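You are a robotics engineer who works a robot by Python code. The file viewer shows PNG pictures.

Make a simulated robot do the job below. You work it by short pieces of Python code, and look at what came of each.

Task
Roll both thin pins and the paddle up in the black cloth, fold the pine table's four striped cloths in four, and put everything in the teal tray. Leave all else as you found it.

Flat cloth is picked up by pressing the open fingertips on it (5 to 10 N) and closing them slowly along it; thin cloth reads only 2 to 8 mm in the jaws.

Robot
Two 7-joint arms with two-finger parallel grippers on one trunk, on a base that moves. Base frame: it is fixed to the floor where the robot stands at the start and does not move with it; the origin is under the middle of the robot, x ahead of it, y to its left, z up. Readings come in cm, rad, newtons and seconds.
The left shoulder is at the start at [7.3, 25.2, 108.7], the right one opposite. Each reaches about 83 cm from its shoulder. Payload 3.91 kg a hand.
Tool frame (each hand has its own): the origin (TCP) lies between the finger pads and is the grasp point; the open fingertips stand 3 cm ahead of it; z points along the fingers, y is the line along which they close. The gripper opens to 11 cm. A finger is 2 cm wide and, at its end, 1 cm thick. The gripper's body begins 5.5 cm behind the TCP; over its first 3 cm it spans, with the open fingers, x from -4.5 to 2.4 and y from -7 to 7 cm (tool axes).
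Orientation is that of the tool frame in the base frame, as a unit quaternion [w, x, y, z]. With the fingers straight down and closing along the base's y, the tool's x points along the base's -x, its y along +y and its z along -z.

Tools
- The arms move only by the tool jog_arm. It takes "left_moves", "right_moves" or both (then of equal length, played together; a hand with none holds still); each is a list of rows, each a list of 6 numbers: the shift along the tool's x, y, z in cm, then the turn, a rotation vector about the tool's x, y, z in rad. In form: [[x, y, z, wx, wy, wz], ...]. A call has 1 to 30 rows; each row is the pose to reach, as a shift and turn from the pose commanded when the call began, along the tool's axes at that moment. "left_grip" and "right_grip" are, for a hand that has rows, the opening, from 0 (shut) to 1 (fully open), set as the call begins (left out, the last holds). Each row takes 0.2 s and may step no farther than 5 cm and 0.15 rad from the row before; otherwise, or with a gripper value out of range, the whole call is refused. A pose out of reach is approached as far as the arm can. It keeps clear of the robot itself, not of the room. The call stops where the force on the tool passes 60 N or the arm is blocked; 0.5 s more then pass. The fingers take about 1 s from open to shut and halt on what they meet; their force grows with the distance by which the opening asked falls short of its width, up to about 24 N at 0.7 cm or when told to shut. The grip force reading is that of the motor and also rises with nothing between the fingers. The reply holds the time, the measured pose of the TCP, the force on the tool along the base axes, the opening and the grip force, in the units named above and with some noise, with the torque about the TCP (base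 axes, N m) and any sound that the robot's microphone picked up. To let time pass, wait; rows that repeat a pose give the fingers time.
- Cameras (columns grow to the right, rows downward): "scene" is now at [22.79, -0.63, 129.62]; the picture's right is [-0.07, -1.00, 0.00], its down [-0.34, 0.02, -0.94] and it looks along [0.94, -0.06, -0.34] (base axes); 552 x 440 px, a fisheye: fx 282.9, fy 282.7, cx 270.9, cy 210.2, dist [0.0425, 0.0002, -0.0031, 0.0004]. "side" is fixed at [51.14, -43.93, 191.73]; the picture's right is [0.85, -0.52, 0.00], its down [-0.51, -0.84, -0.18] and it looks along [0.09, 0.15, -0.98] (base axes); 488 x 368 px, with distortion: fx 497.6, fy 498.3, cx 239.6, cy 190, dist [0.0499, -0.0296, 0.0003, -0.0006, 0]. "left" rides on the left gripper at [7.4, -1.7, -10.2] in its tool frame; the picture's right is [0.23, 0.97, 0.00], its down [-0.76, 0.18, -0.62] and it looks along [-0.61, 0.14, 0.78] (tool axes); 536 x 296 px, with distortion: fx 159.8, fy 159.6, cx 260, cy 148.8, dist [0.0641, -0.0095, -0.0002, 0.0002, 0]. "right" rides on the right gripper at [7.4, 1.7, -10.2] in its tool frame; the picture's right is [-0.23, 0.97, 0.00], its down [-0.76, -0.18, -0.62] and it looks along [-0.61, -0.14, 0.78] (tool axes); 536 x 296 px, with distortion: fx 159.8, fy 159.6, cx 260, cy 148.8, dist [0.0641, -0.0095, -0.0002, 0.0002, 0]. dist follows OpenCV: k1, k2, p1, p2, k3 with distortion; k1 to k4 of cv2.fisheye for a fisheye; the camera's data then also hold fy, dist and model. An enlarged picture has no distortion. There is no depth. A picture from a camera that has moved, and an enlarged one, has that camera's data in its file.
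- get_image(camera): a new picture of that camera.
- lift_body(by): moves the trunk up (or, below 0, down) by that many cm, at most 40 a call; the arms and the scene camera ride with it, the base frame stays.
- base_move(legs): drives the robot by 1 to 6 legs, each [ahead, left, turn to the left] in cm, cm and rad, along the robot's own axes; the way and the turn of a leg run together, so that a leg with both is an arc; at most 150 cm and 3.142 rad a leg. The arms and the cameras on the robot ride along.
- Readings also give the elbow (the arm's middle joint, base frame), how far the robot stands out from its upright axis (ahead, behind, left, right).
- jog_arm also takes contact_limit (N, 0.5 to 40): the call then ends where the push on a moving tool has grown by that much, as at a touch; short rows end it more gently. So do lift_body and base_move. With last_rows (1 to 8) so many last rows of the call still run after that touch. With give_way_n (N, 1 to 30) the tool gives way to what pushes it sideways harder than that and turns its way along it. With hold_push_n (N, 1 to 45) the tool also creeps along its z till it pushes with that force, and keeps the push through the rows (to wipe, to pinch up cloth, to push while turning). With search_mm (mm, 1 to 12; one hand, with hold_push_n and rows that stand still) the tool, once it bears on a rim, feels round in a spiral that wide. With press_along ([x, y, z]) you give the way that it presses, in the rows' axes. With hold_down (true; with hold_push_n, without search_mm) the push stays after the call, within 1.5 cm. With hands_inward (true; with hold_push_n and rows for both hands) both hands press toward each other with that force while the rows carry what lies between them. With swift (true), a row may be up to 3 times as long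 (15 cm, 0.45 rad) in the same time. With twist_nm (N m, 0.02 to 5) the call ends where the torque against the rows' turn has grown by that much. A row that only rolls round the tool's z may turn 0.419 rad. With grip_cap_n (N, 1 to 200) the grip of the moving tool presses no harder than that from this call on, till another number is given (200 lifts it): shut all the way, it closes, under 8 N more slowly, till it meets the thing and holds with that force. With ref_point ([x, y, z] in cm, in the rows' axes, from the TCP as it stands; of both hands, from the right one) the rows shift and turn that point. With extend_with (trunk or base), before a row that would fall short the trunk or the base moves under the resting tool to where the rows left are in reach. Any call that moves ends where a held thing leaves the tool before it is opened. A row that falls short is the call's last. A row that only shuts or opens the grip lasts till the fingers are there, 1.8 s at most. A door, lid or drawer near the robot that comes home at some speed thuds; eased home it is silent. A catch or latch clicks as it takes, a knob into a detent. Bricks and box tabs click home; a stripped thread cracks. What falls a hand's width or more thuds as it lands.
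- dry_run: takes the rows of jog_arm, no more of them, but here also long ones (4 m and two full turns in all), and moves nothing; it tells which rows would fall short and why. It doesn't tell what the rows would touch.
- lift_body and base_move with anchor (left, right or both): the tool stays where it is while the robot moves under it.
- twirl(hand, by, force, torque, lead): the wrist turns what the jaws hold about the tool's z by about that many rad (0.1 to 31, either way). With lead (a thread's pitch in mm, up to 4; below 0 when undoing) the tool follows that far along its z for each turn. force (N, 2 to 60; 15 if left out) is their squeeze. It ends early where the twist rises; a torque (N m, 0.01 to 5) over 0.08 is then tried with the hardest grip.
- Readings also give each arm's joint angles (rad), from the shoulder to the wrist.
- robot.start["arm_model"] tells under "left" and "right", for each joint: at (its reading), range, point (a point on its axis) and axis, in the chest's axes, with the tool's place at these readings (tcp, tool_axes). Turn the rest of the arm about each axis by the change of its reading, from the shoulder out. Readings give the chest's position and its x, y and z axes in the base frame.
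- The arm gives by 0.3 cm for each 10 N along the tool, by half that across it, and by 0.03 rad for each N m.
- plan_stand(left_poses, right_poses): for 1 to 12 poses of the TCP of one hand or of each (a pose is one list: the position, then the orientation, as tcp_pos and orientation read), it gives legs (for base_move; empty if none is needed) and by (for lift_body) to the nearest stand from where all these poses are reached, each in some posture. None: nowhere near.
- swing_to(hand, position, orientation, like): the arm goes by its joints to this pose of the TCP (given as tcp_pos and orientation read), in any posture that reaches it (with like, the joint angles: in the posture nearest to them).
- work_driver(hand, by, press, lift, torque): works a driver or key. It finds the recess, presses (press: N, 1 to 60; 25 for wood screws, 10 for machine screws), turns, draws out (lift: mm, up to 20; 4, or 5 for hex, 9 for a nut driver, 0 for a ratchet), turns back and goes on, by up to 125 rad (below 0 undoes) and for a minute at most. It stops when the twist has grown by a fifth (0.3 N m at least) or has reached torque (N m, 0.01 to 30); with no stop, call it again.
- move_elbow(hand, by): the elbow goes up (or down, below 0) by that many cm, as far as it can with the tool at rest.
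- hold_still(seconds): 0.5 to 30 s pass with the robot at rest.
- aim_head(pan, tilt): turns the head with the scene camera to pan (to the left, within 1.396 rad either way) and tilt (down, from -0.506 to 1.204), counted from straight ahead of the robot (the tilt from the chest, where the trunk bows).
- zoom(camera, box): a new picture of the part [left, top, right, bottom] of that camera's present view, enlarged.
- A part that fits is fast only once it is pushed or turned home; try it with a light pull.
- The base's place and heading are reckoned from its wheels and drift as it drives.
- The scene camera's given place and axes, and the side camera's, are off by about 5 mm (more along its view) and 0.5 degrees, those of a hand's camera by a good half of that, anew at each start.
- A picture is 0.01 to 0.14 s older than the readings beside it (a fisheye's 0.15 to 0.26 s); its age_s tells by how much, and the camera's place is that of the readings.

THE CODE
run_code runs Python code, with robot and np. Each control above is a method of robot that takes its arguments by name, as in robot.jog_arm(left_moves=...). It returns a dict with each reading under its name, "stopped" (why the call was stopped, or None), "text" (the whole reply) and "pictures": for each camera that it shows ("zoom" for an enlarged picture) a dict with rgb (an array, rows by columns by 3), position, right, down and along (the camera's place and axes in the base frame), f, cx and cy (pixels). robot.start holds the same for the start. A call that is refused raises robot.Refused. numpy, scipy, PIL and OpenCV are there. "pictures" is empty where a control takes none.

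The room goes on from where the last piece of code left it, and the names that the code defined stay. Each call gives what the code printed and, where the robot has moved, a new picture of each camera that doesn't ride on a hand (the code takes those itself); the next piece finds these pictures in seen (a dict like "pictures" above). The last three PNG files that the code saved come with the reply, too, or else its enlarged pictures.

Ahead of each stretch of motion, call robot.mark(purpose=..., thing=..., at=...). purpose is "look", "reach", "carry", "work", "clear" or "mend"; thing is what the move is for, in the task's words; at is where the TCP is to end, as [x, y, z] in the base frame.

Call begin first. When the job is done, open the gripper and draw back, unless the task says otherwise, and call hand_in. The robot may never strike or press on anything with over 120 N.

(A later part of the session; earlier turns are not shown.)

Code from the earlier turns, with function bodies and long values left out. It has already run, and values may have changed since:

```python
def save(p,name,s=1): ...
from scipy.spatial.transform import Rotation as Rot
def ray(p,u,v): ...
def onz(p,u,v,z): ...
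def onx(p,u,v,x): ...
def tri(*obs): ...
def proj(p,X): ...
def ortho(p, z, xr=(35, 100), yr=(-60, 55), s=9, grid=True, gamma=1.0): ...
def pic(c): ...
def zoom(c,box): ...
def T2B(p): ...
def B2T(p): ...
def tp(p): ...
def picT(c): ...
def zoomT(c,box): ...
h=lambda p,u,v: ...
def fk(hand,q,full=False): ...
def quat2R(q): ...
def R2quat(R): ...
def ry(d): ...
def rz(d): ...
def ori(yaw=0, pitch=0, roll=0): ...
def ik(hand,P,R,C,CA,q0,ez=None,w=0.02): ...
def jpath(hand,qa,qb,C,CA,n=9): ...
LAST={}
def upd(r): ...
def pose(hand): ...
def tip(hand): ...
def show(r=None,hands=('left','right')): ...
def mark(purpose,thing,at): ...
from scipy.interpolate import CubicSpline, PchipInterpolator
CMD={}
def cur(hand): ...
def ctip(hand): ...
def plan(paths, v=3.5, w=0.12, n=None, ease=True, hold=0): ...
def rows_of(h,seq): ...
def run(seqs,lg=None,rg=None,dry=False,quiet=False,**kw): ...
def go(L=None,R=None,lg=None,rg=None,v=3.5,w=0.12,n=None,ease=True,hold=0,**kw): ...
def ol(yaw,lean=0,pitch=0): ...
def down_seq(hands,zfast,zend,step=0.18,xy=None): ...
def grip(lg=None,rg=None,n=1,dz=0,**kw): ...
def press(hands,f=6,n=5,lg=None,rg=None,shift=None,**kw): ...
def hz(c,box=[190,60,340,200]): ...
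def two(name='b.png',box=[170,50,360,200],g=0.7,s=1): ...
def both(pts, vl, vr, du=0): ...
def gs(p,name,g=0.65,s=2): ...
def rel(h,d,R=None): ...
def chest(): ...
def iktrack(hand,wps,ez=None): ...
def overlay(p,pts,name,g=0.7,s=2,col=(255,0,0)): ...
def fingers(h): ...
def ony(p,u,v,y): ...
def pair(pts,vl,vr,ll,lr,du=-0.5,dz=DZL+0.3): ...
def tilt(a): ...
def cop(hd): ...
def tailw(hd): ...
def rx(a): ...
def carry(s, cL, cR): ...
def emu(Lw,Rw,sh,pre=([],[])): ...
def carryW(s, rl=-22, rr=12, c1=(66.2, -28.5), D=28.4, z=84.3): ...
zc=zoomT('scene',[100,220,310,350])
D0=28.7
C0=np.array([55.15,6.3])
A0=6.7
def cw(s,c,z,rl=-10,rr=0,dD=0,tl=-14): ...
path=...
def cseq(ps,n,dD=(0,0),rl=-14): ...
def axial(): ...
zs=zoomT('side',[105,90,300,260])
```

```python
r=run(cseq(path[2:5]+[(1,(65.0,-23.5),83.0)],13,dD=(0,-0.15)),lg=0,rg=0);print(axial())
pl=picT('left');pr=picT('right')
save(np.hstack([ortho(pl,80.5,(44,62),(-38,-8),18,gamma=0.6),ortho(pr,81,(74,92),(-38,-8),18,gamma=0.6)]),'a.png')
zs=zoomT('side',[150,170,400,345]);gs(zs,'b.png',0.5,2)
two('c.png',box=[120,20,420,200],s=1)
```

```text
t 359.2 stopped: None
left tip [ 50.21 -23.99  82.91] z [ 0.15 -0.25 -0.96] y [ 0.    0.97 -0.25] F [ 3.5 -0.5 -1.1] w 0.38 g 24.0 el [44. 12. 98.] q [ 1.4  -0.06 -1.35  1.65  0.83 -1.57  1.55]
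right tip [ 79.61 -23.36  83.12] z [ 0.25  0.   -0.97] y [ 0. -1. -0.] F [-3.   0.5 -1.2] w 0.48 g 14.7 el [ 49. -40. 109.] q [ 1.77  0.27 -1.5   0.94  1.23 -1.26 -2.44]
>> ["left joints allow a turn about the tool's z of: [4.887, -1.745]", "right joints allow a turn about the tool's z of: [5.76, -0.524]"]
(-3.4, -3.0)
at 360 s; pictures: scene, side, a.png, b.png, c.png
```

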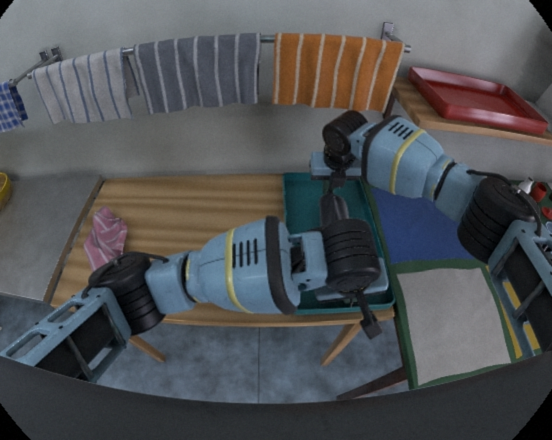

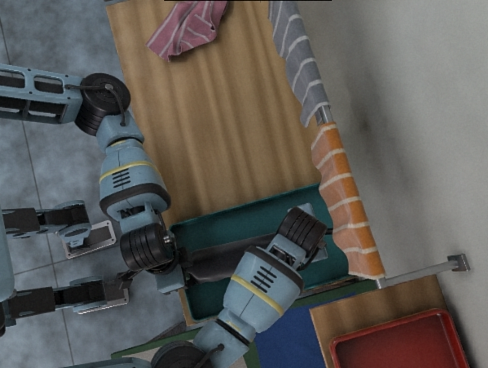

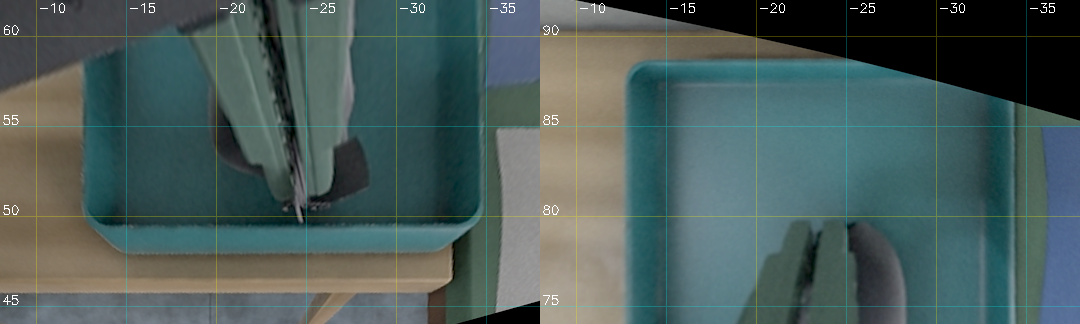

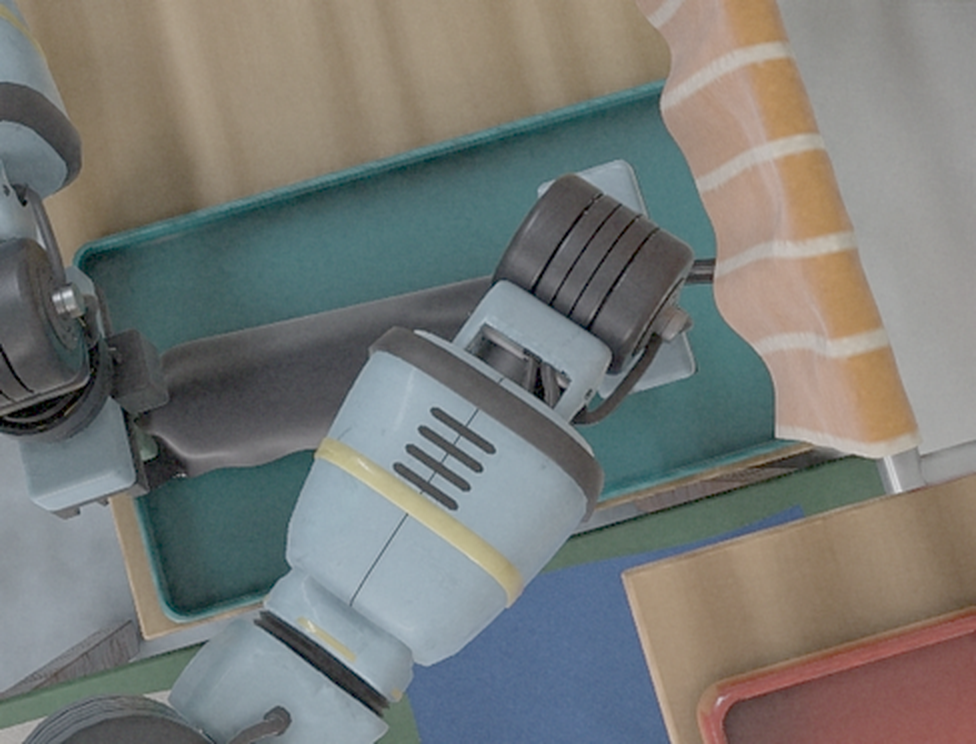

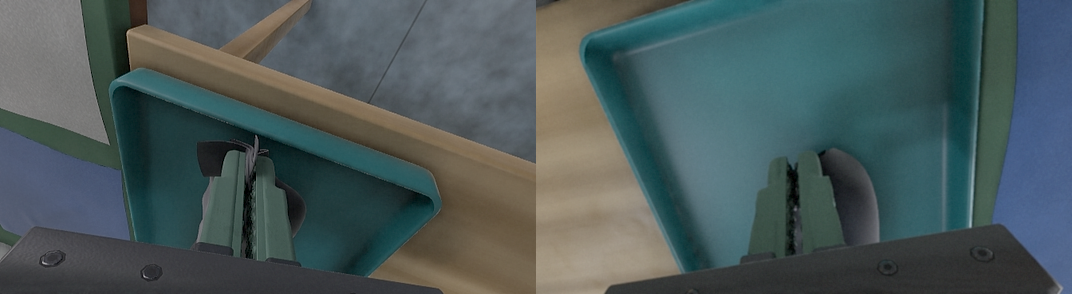

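```python
def cseq2(ps,n,dD,tl):
    A=np.array([[p[0],p[1][0],p[1][1],p[2]] for p in ps],float)
    t=np.r_[0,np.cumsum(np.linalg.norm(np.diff(A*[25,1,1,1.3],axis=0),axis=1))]
    w=np.ones(n);w[0]=w[-1]=0.5;ts=np.cumsum(w)/w.sum()*t[-1];ts[-1]=t[-1]
    X=PchipInterpolator(t,A)(ts);out={'left':[],'right':[]}
    for i,x in enumerate(X):
        f=min(1,(i+1)/3);l,r_=cw(x[0],x[1:3],x[3],rl=-14,dD=dD[0]+(dD[1]-dD[0])*f,tl=tl[0]+(tl[1]-tl[0])*f)
        for hd,(p,R_) in(('left',l),('right',r_)): out[hd].append((np.array(p)-3*R_[:,2],R_))
    return out
sq=cseq2([(1,(65,-23.5),83.0),(1,(66.3,-23.2),81.6),(1,(66.5,-26,),80.5),(1,(66.5,-29.4),79.9)],11,(-0.15,-0.45),(-14,-19))
r=run(sq,lg=0,rg=0,contact_limit=10);print(axial())
two('c.png',box=[150,40,380,190],s=1)
zs=zoomT('side',[150,170,400,345]);gs(zs,'b.png',0.5,2)
gs(zoomT('scene',[300,170,420,330]),'a.png',0.5,1.5)
```

```text
t 364.2 stopped: None
left tip [ 51.77 -29.85  79.96] z [ 0.15 -0.25 -0.96] y [ 0.01  0.97 -0.25] F [ 1.8 -0.2  0.1] w 0.38 g 24.1 el [43.  6. 98.] q [ 1.39 -0.23 -1.38  1.33  0.8  -1.45  1.47]
right tip [ 81.02 -29.16  80.13] z [ 0.33  0.01 -0.94] y [ 0.   -1.   -0.01] F [-1.4  1.5  3.1] w 0.48 g 14.6 el [ 47. -44. 107.] q [ 1.72  0.38 -1.52  0.96  1.19 -1.1  -2.49]
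>> ["left joints allow a turn about the tool's z of: [4.712, -1.222]", "right joints allow a turn about the tool's z of: [5.76, -0.524]"]
(-1.8, -1.4)
at 364 s; pictures: scene, side, c.png, b.png, a.png
```

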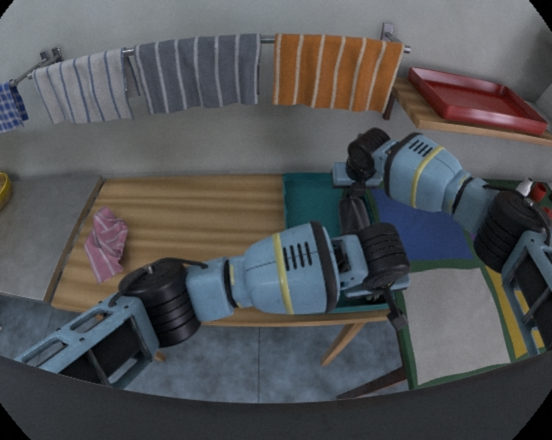

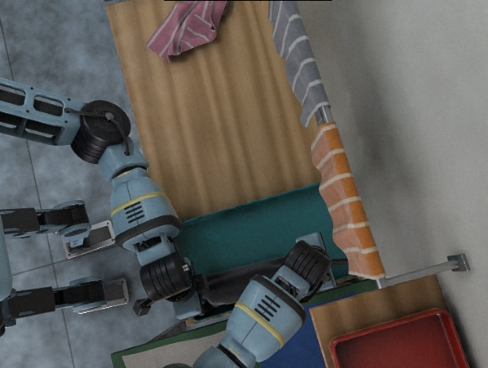

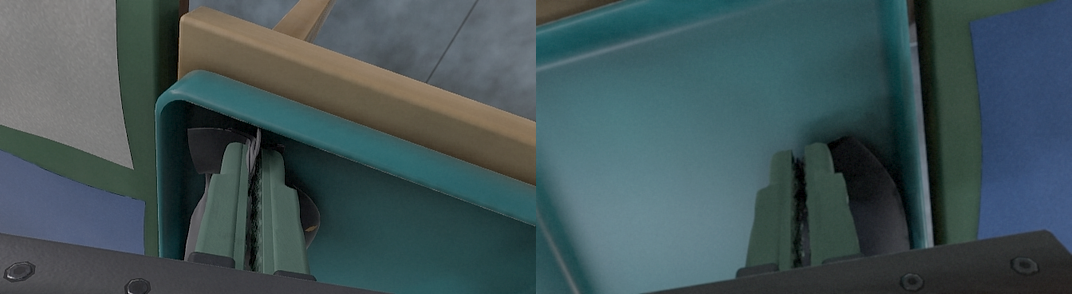

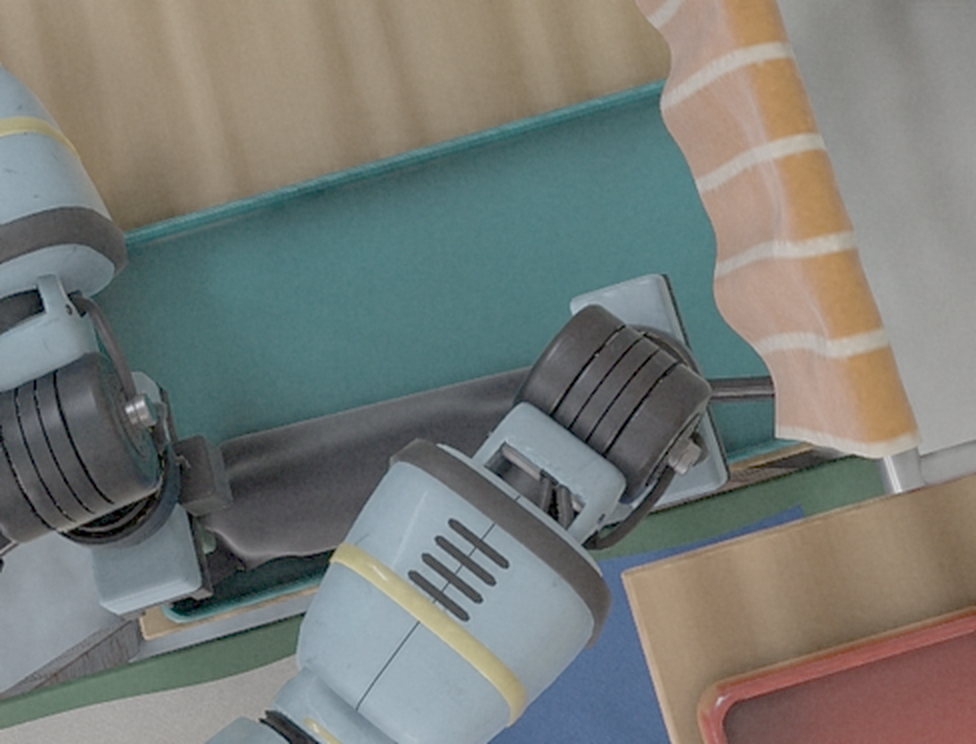

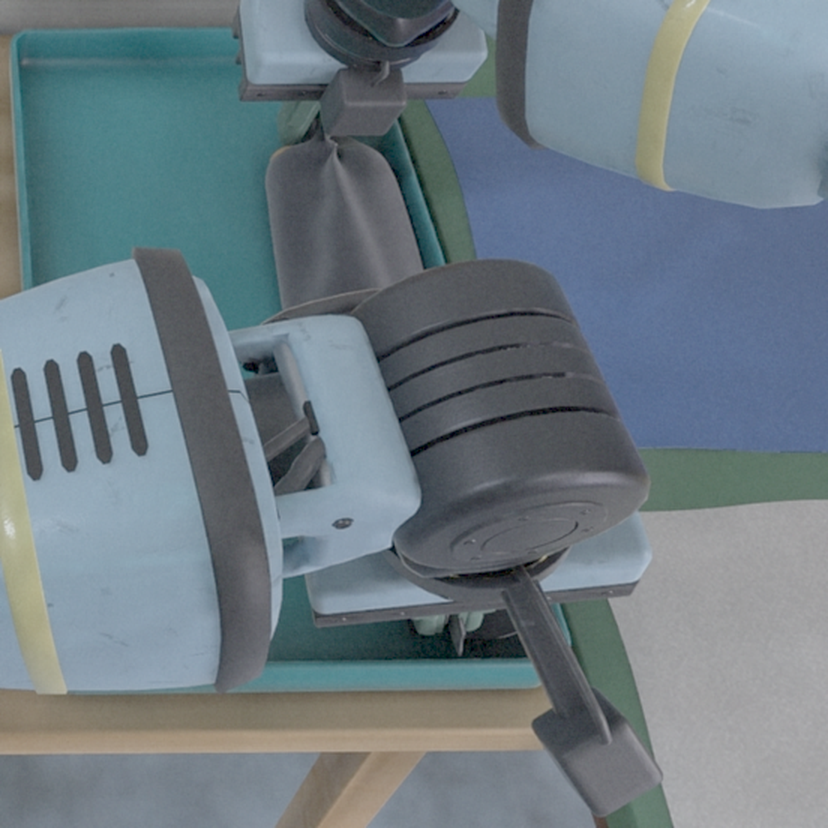

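```python
tl_,RL_=ctip('left');tr_,RR_=ctip('right')
Lw=[(tl_+[0.15,-1.2,-0.2],rx(-3)@RL_)];Rw=[(tr_+[0,-0.3,0.15],RR_)]
r=go(L=Lw,R=Rw,n=4,dry=True)
if 'every row' in r['text']: r=go(L=Lw,R=Rw,n=4,contact_limit=8)
mark('clear','black cloth roll',[78,-28,88])
r=grip(lg=2.0,rg=2.2)
r=go(L=[rel('left',[-0.3,0.3,2.0]),rel('left',[-1,3,6])],R=[rel('right',[0.4,0,1.5]),rel('right',[-1.5,0.3,4.5])],n=6)
two('c.png',box=[150,40,380,190],s=1)
zs=zoomT('side',[150,170,400,345]);gs(zs,'b.png',0.5,2)
```

```text
every row is in reach
t 365.3 stopped: None
left tip [ 51.9  -31.06  79.8 ] z [ 0.14 -0.3  -0.94] y [ 0.01  0.95 -0.3 ] F [1.2 0.3 0.4] w 0.38 g 24.4 el [42.  6. 98.] q [ 1.38 -0.24 -1.37  1.31  0.79 -1.4   1.45]
right tip [ 81.02 -29.4   80.24] z [ 0.33  0.01 -0.94] y [ 0. -1. -0.] F [-0.8  0.7  1.2] w 0.48 g 14.7 el [ 47. -44. 107.] q [ 1.72  0.39 -1.52  0.97  1.19 -1.1  -2.49]
>> ["left joints allow a turn about the tool's z of: [4.712, -1.047]", "right joints allow a turn about the tool's z of: [5.76, -0.524]"]
t 366.0 stopped: None
left tip [ 51.86 -31.07  79.71] z [ 0.14 -0.3  -0.94] y [ 0.01  0.95 -0.3 ] F [ 0.  -0.4  0.4] w 1.98 g 0.1 el [42.  6. 98.] q [ 1.38 -0.24 -1.37  1.31  0.79 -1.4   1.45]
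right tip [ 81.12 -29.54  80.13] z [ 0.33  0.01 -0.94] y [ 0. -1. -0.] F [ 0.7  0.6 -0.6] w 2.18 g 0.0 el [ 47. -44. 107.] q [ 1.72  0.39 -1.52  0.96  1.19 -1.1  -2.49]
>> ["left joints allow a turn about the tool's z of: [4.712, -1.047]", "right joints allow a turn about the tool's z of: [5.76, -0.524]"]
t 367.6 stopped: None
left tip [ 50.85 -28.    85.71] z [ 0.14 -0.3  -0.94] y [ 0.01  0.95 -0.3 ] F [-0.  -0.6  0.2] w 1.98 g 0.1 el [44.  8. 99.] q [ 1.44 -0.15 -1.31  1.55  0.85 -1.55  1.54]
right tip [ 79.56 -29.26  84.61] z [ 0.33  0.01 -0.94] y [ 0. -1. -0.] F [ 0.6  0.3 -0.8] w 2.18 g 0.0 el [ 47. -46. 109.] q [ 1.78  0.47 -1.5   1.15  1.18 -1.2  -2.41]
>> ["left joints allow a turn about the tool's z of: [4.712, -1.571]", "right joints allow a turn about the tool's z of: [5.76, -0.524]"]
at 368 s; pictures: scene, side, c.png, b.png
```

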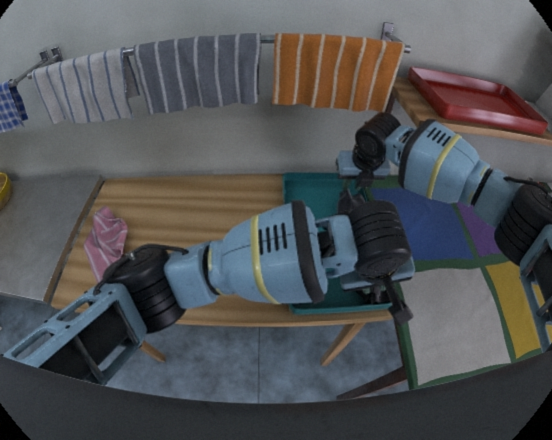

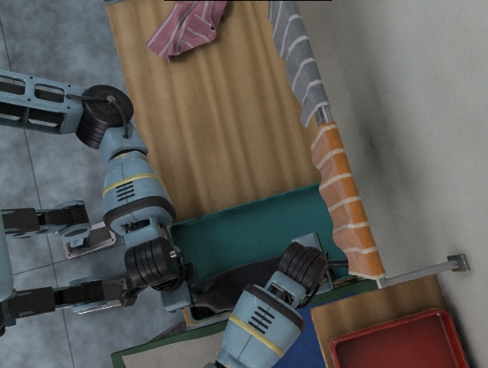

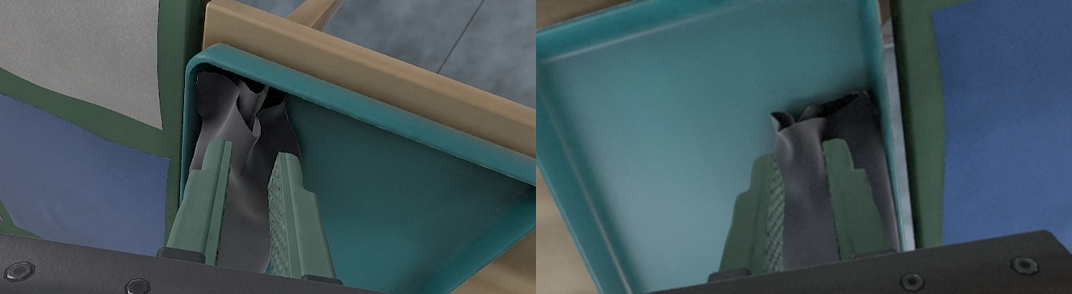

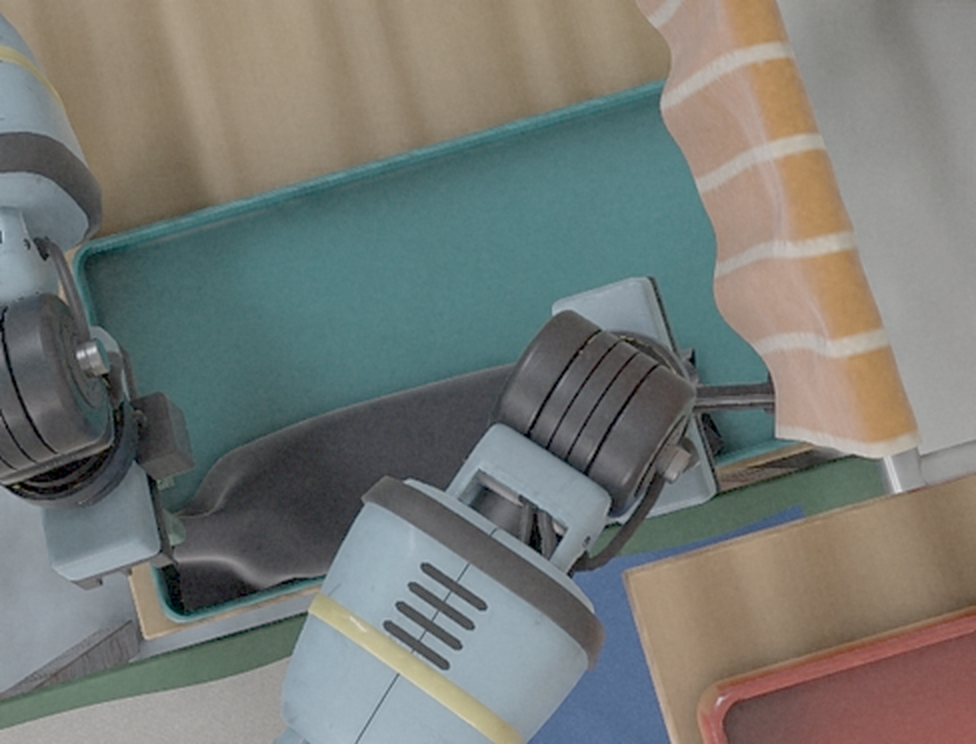

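```python
zs=zoomT('side',[290,110,410,290]);zc=zoomT('scene',[260,15,420,135])
gs(zs,'a.png',0.8,2);gs(zc,'b.png',0.8,2)
```

```text
at 368 s; pictures: a.png, b.png
```

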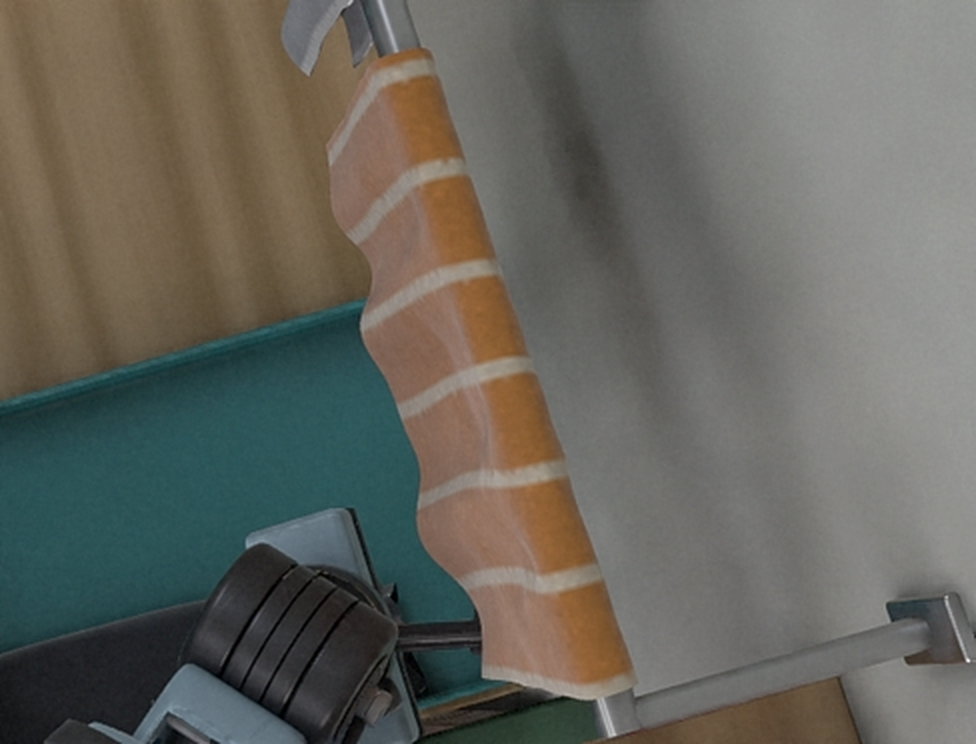

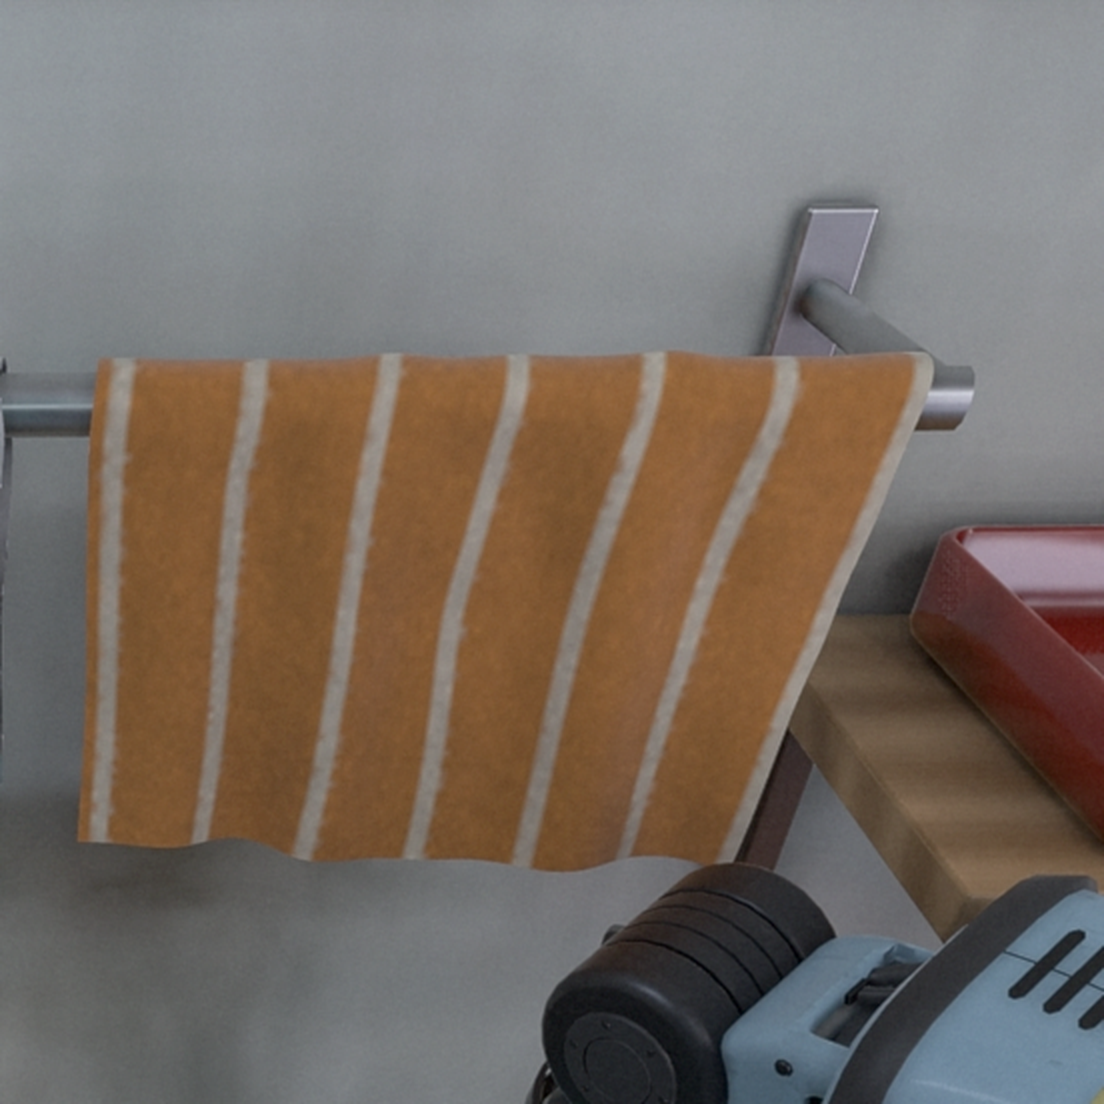

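```python
for a,b in [((327,147),(79,841)),((331,160),(99,842)),((353,238),(201,843)),((361,324),(305,859)),((401,410),(412,859)),((419,500),(522,865)),((462,582),(623,858)),((483,678),(730,862)),((428,50),(104,362)),((634,685),(930,360))]:
    print(tri(h(zs,*a),h(zc,*b)))
```

```text
(array([ 79.63,  -9.25, 106.61]), [0.07, 0.07])
(array([ 79.62,  -9.9 , 106.6 ]), [0.01, 0.01])
(array([ 79.48, -13.44, 106.64]), [0.01, 0.01])
(array([ 78.74, -17.02, 106.45]), [0.0, 0.0])
(array([ 79.32, -20.9 , 106.13]), [0.02, 0.02])
(array([ 78.9 , -24.69, 106.13]), [0.04, 0.04])
(array([ 79.59, -28.4 , 106.03]), [0.03, 0.03])
(array([ 79.28, -32.23, 106.01]), [0.17, 0.17])
(array([ 81.22,  -9.9 , 120.3 ]), [0.06, 0.06])
(array([ 80.97, -33.45, 120.45]), [0.09, 0.09])
at 368 s; pictures: none, as the robot has not moved
```

```python
mark('reach','orange striped cloth',[77.8,-30.6,106])
Lw=[([53,-15,91],ol(-45,15,20)),([63,-12,96],ol(-90,15,70)),([71,-12.3,102.3],ol(-90,15,110)),([76,-12.3,106.3],ol(-90,15,140))]
Rw=[([71,-29.5,85.5],ol(135,2,25)),([65,-29.7,93],ol(90,15,65)),([71.3,-29.8,102],ol(90,15,110)),([76.7,-29.8,106.3],ol(90,15,140))]
sq=plan({'left':Lw,'right':Rw},4.3,0.14);print(len(sq['left']))
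r=run(sq,dry=True)
print(emu(Lw,Rw,(0,0)))
```

```text
27
every row is in reach
every row is in reach
at 368 s; pictures: scene, side
```

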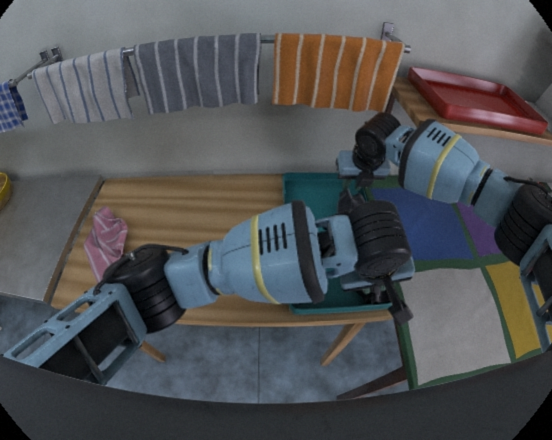

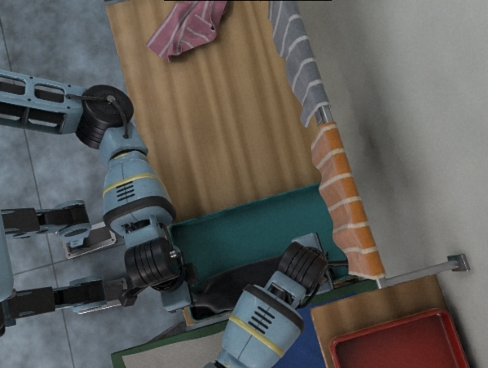

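```python
Lw[2]=([70.5,-12.3,102.5],ol(-90,15,105));Rw[2]=([71,-29.8,102.3],ol(90,15,105))
Lw[3]=([75.5,-12.3,106.6],ol(-90,15,130));Rw[3]=([76.2,-29.8,106.6],ol(90,15,130))
r=go(L=Lw,R=Rw,v=4.3,w=0.14,lg=4,rg=4)
zl=zoomT('left',[150,30,380,190]);zr=zoomT('right',[150,30,380,190])
save(np.vstack([zl['rgb'],zr['rgb']]),'a.png',1.7)
zs=zoomT('side',[150,170,400,345]);gs(zs,'b.png',0.5,2)
```

```text
t 373.1 stopped: None
left tip [ 75.51 -12.24 106.43] z [ 0.74 -0.26  0.62] y [-0.64  0.    0.77] F [-0.2 -1.3  0.8] w 3.98 g 0.3 el [ 49.  17. 111.] q [ 1.9   0.08 -2.18  1.35 -0.84 -1.57  0.64]
right tip [ 76.22 -29.76 106.71] z [0.74 0.26 0.62] y [ 0.64  0.01 -0.76] F [ 0.8  0.8 -0.4] w 3.98 g 0.1 el [ 35. -53.  96.] q [ 1.11  0.69 -0.95  1.59 -1.81 -0.78  0.83]
>> ["left joints allow a turn about the tool's z of: [3.84, -2.443]", "right joints allow a turn about the tool's z of: [2.094, -4.363]"]
at 373 s; pictures: scene, side, a.png, b.png
```

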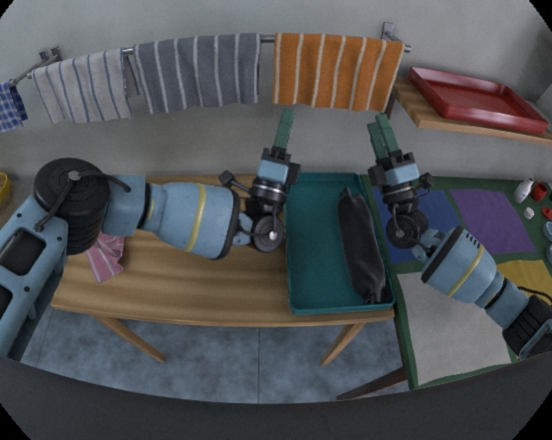

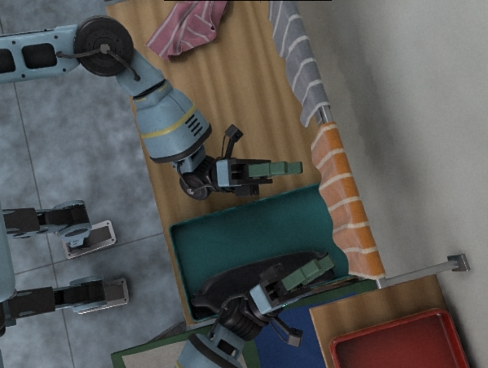

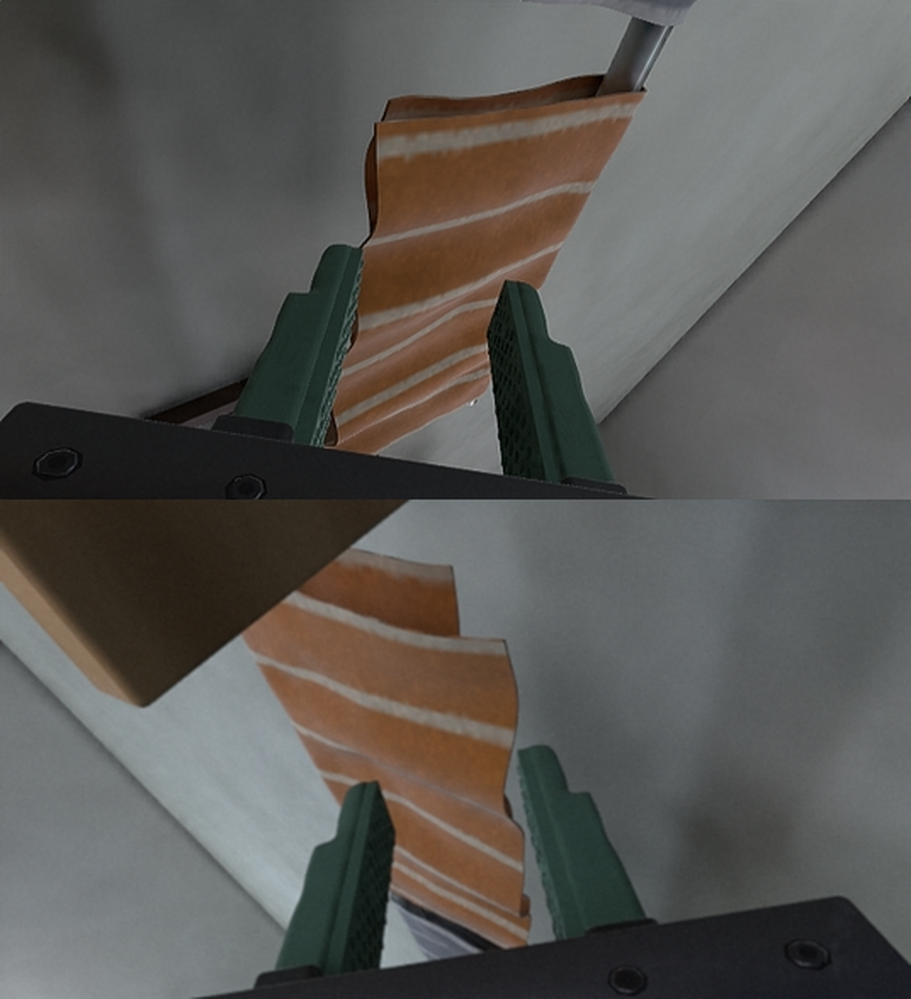

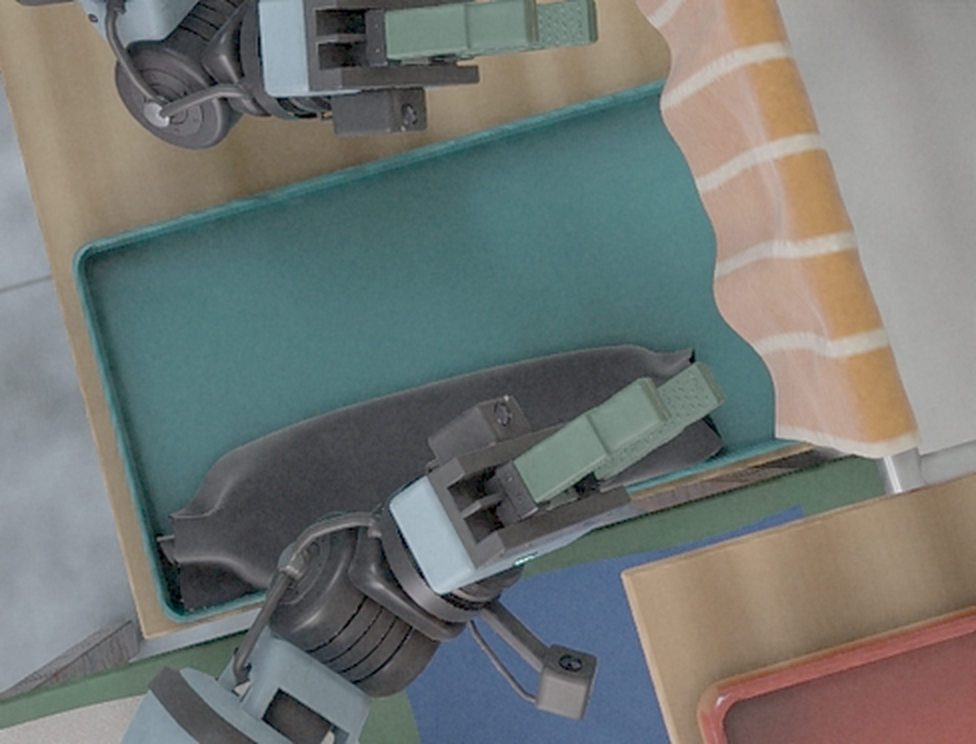

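```python
def nearest(p,x,y,X):
    o,d=ray(p,x,y);X=np.array(X,float);return (o+d*((X-o)@d)).round(2)
print('L',nearest(zl,377/1.7,123/1.7,[79.63,-9.25,106.6]),ray(zl,377/1.7,123/1.7)[1].round(2))
print('R',nearest(zr,504/1.7,(640-499.8)/1.7,[79.3,-32.4,106.0]),ray(zr,504/1.7,140/1.7)[1].round(2))
print('back L',tri((zl,388/1.7,99/1.7),(zl,388/1.7,99/1.7))if False else onx(zl,388/1.7,99/1.7,81.3),'back R',onx(zr,453/1.7,(567-499.8)/1.7,81.3))
zc=zoomT('scene',[260,80,420,170]);zs=zoomT('side',[260,140,360,290]);gs(zc,'a.png',0.8,2);gs(zs,'b.png',0.8,2)
```

```text
L [ 79.57  -9.52 106.43] [ 0.71 -0.48  0.52]
R [ 79.39 -32.61 106.08] [0.69 0.51 0.52]
back L [ 81.3   -9.94 107.98] back R [ 81.3  -33.33 108.99]
at 373 s; pictures: a.png, b.png
```

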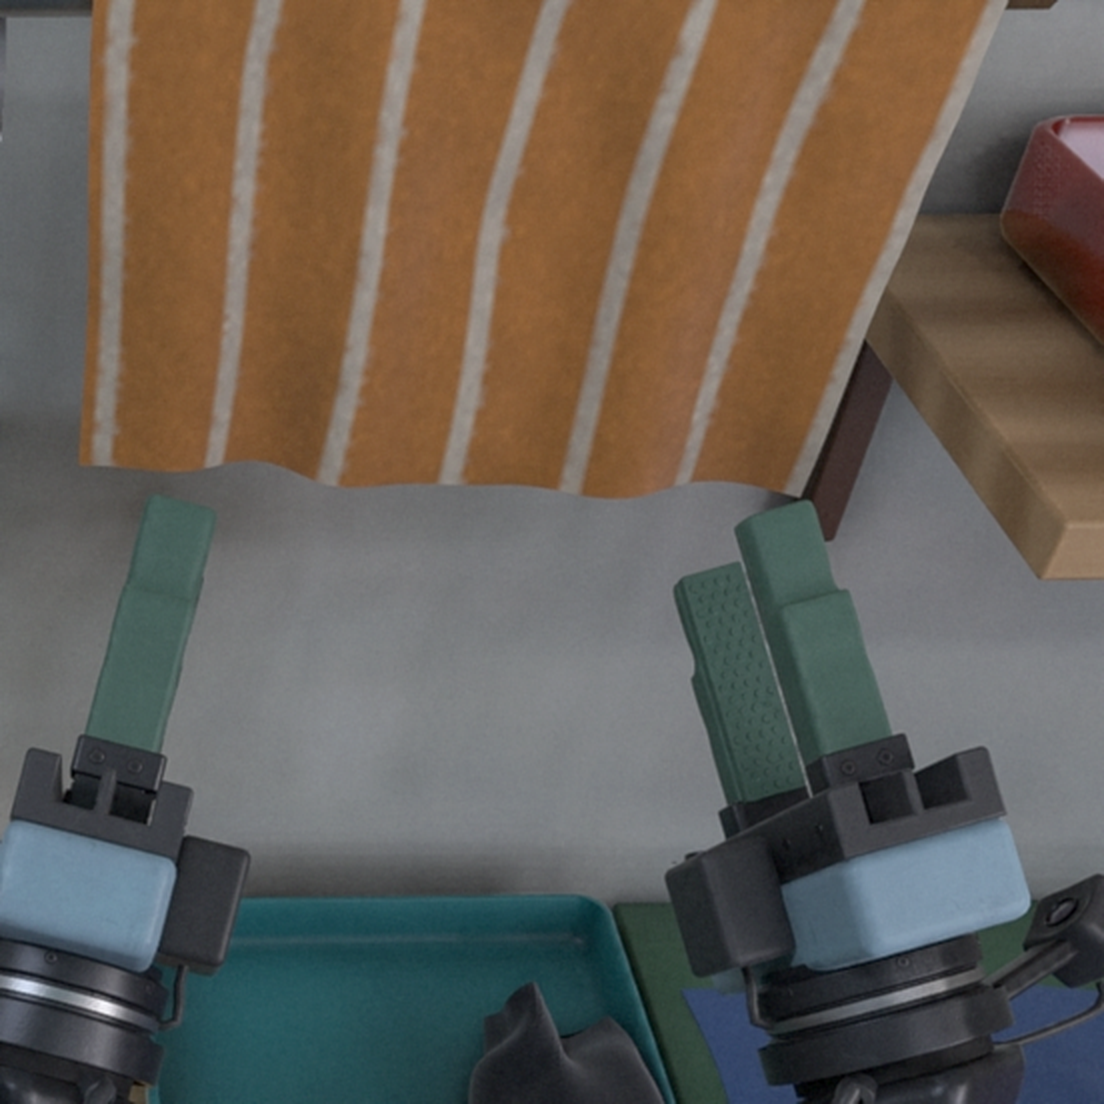

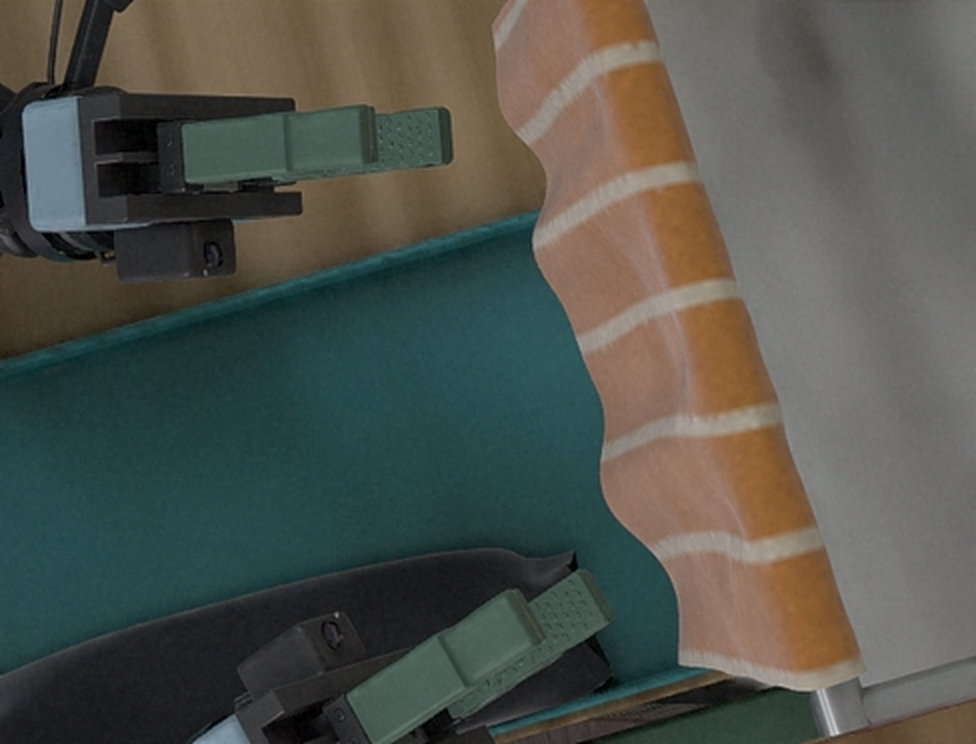

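```python
OL,OR=ol(-90,15,130),ol(90,15,130)
r=go(L=[([79.0,-11.9,106.9],OL),([79.7,-11.9,108.25],OL)],R=[([79.2,-30,106.6],OR),([79.9,-30.0,107.85],OR)],n=5)
r=grip(lg=0,rg=0,grip_cap_n=200)
two('a.png',box=[190,50,340,170],s=1)
zc=zoomT('scene',[260,15,420,150]);gs(zc,'b.png',0.8,1.5)
```

```text
t 374.5 stopped: None
left tip [ 79.76 -11.8  107.98] z [ 0.74 -0.26  0.62] y [-0.64  0.    0.77] F [-0.1 -1.4  0.8] w 3.98 g 0.0 el [ 49.  16. 111.] q [ 1.9   0.06 -2.15  1.19 -0.84 -1.44  0.72]
right tip [ 79.91 -29.91 107.9 ] z [0.74 0.26 0.62] y [ 0.64  0.01 -0.77] F [ 0.9  0.9 -0.3] w 3.98 g 0.0 el [ 37. -52.  97.] q [ 1.2   0.63 -0.97  1.45 -1.84 -0.75  0.92]
>> ["left joints allow a turn about the tool's z of: [3.84, -2.443]", "right joints allow a turn about the tool's z of: [2.094, -4.538]"]
t 375.2 stopped: None
left tip [ 79.76 -11.79 107.99] z [ 0.74 -0.26  0.62] y [-0.64  0.    0.77] F [-0.1 -1.5  0.8] w 0.19 g 24.2 el [ 49.  16. 111.] q [ 1.9   0.06 -2.15  1.19 -0.84 -1.44  0.72]
right tip [ 79.92 -29.92 107.97] z [0.74 0.26 0.62] y [ 0.64  0.01 -0.77] F [ 0.9  0.9 -0.3] w 0.69 g 23.2 el [ 37. -52.  97.] q [ 1.2   0.63 -0.97  1.45 -1.84 -0.75  0.92]
>> ["left joints allow a turn about the tool's z of: [3.84, -2.443]", "right joints allow a turn about the tool's z of: [2.094, -4.538]"]
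at 376 s; pictures: scene, side, a.png, b.png
```

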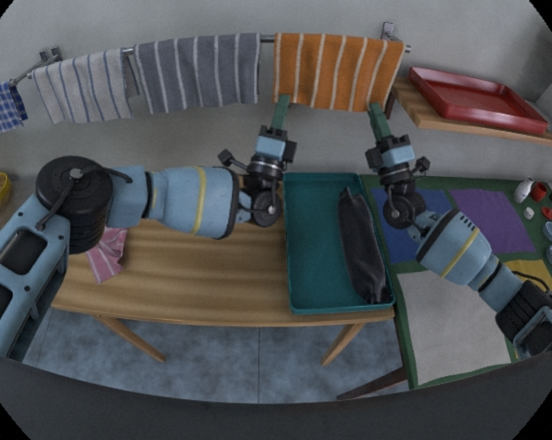

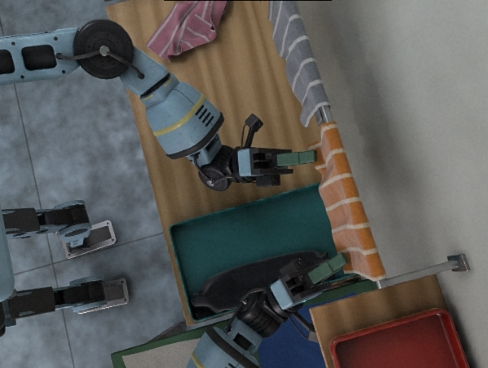

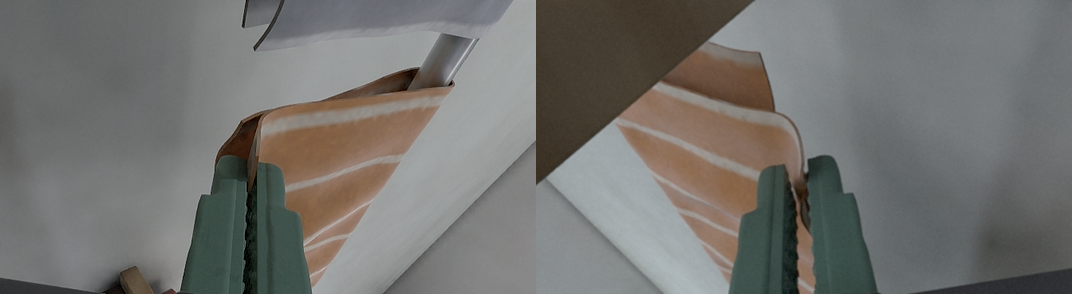

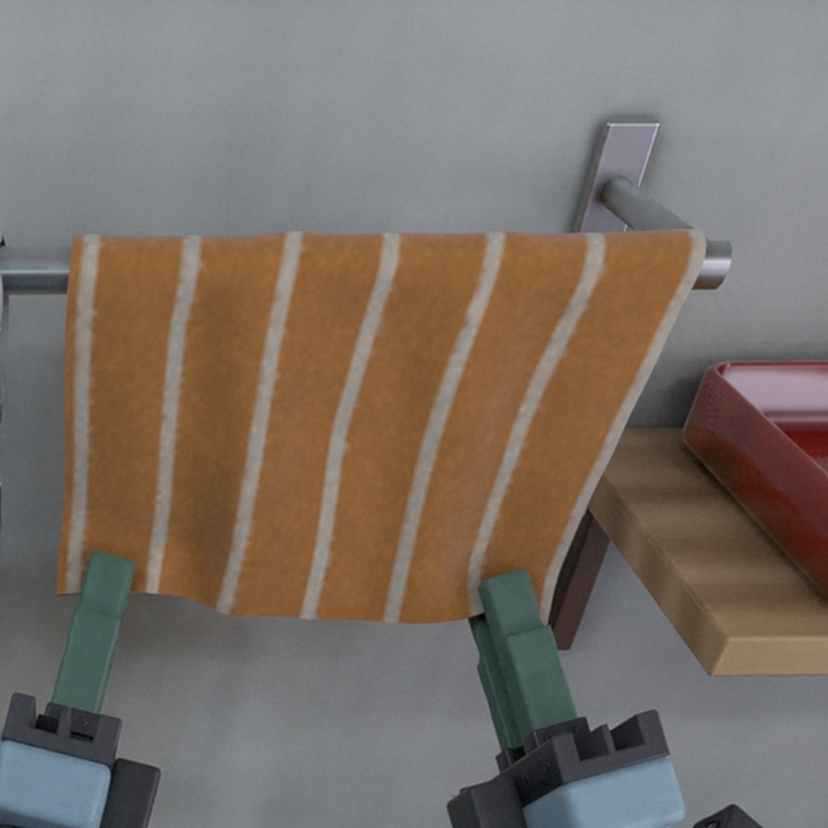

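```python
gs(zoomT('right',[225,90,325,175]),'a.png',0.7,2);gs(zoomT('left',[210,90,310,175]),'b.png',0.7,2)
```

```text
at 376 s; pictures: a.png, b.png
```

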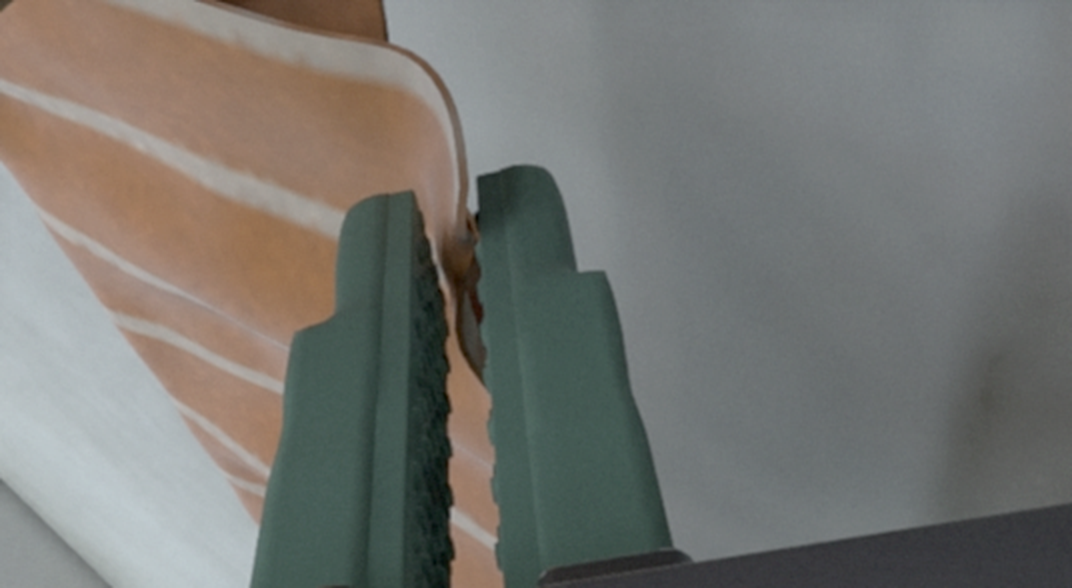

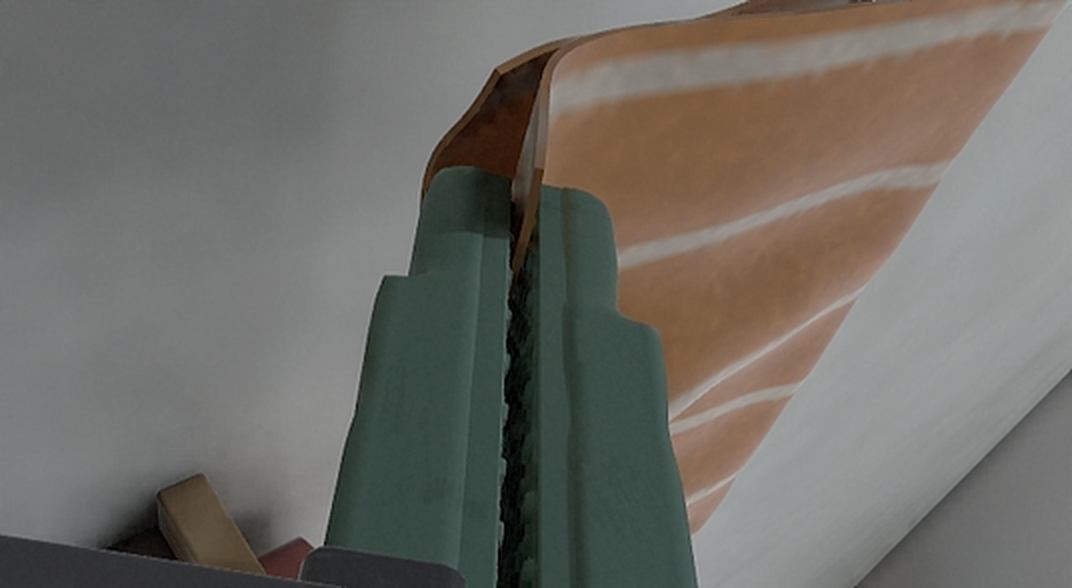

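```python
def duo(pts,half,lean=15,dl=(-0.3,-0.1,-0.3)):
    # pts: (u,vc,z,pitch)
    return dict(L=[([u+dl[0],vc+half+dl[1],z+dl[2]],ol(-90,lean,p)) for u,vc,z,p in pts],R=[([u,vc-half,z],ol(90,lean,p)) for u,vc,z,p in pts])
mark('carry','orange striped cloth',[54,-7,112])
P=duo([(74,-20.8,108.6,110),(67.5,-20.6,110.5,76),(61,-17,111,40),(56,-5,110,22),(54.5,3,108.5,18)],9.2)
r=go(**P,v=3.2,w=0.13,dry=True)
if 'every row' in r['text']:
    r=go(**P,v=3.2,w=0.13,lg=0,rg=0,contact_limit=None) if False else go(**P,v=3.2,w=0.13,lg=0,rg=0)
    pc=picT('scene');gs(pc,'a.png',0.8,2);two('b.png',box=[0,0,536,296],s=1)
```

```text
every row is in reach
t 380.4 stopped: None
left tip [ 54.18  12.15 108.01] z [ 0.3  -0.26 -0.92] y [0.95 0.   0.31] F [ 0.2 -0.4  0.5] w 0.19 g 23.7 el [ 34.  44. 120.] q [ 2.2   1.08 -1.37  2.23  1.7  -1.44 -0.43]
right tip [ 54.5   -6.14 108.64] z [ 0.3   0.27 -0.92] y [-0.95 -0.   -0.31] F [ 0.7  0.1 -0.6] w 0.19 g 24.3 el [ 49. -40. 116.] q [ 1.97  0.26 -1.12  1.97  1.36 -1.74  0.01]
>> ["left joints allow a turn about the tool's z of: [2.443, -3.316]", "right joints allow a turn about the tool's z of: [2.967, -2.967]"]
at 381 s; pictures: scene, side, a.png, b.png
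```

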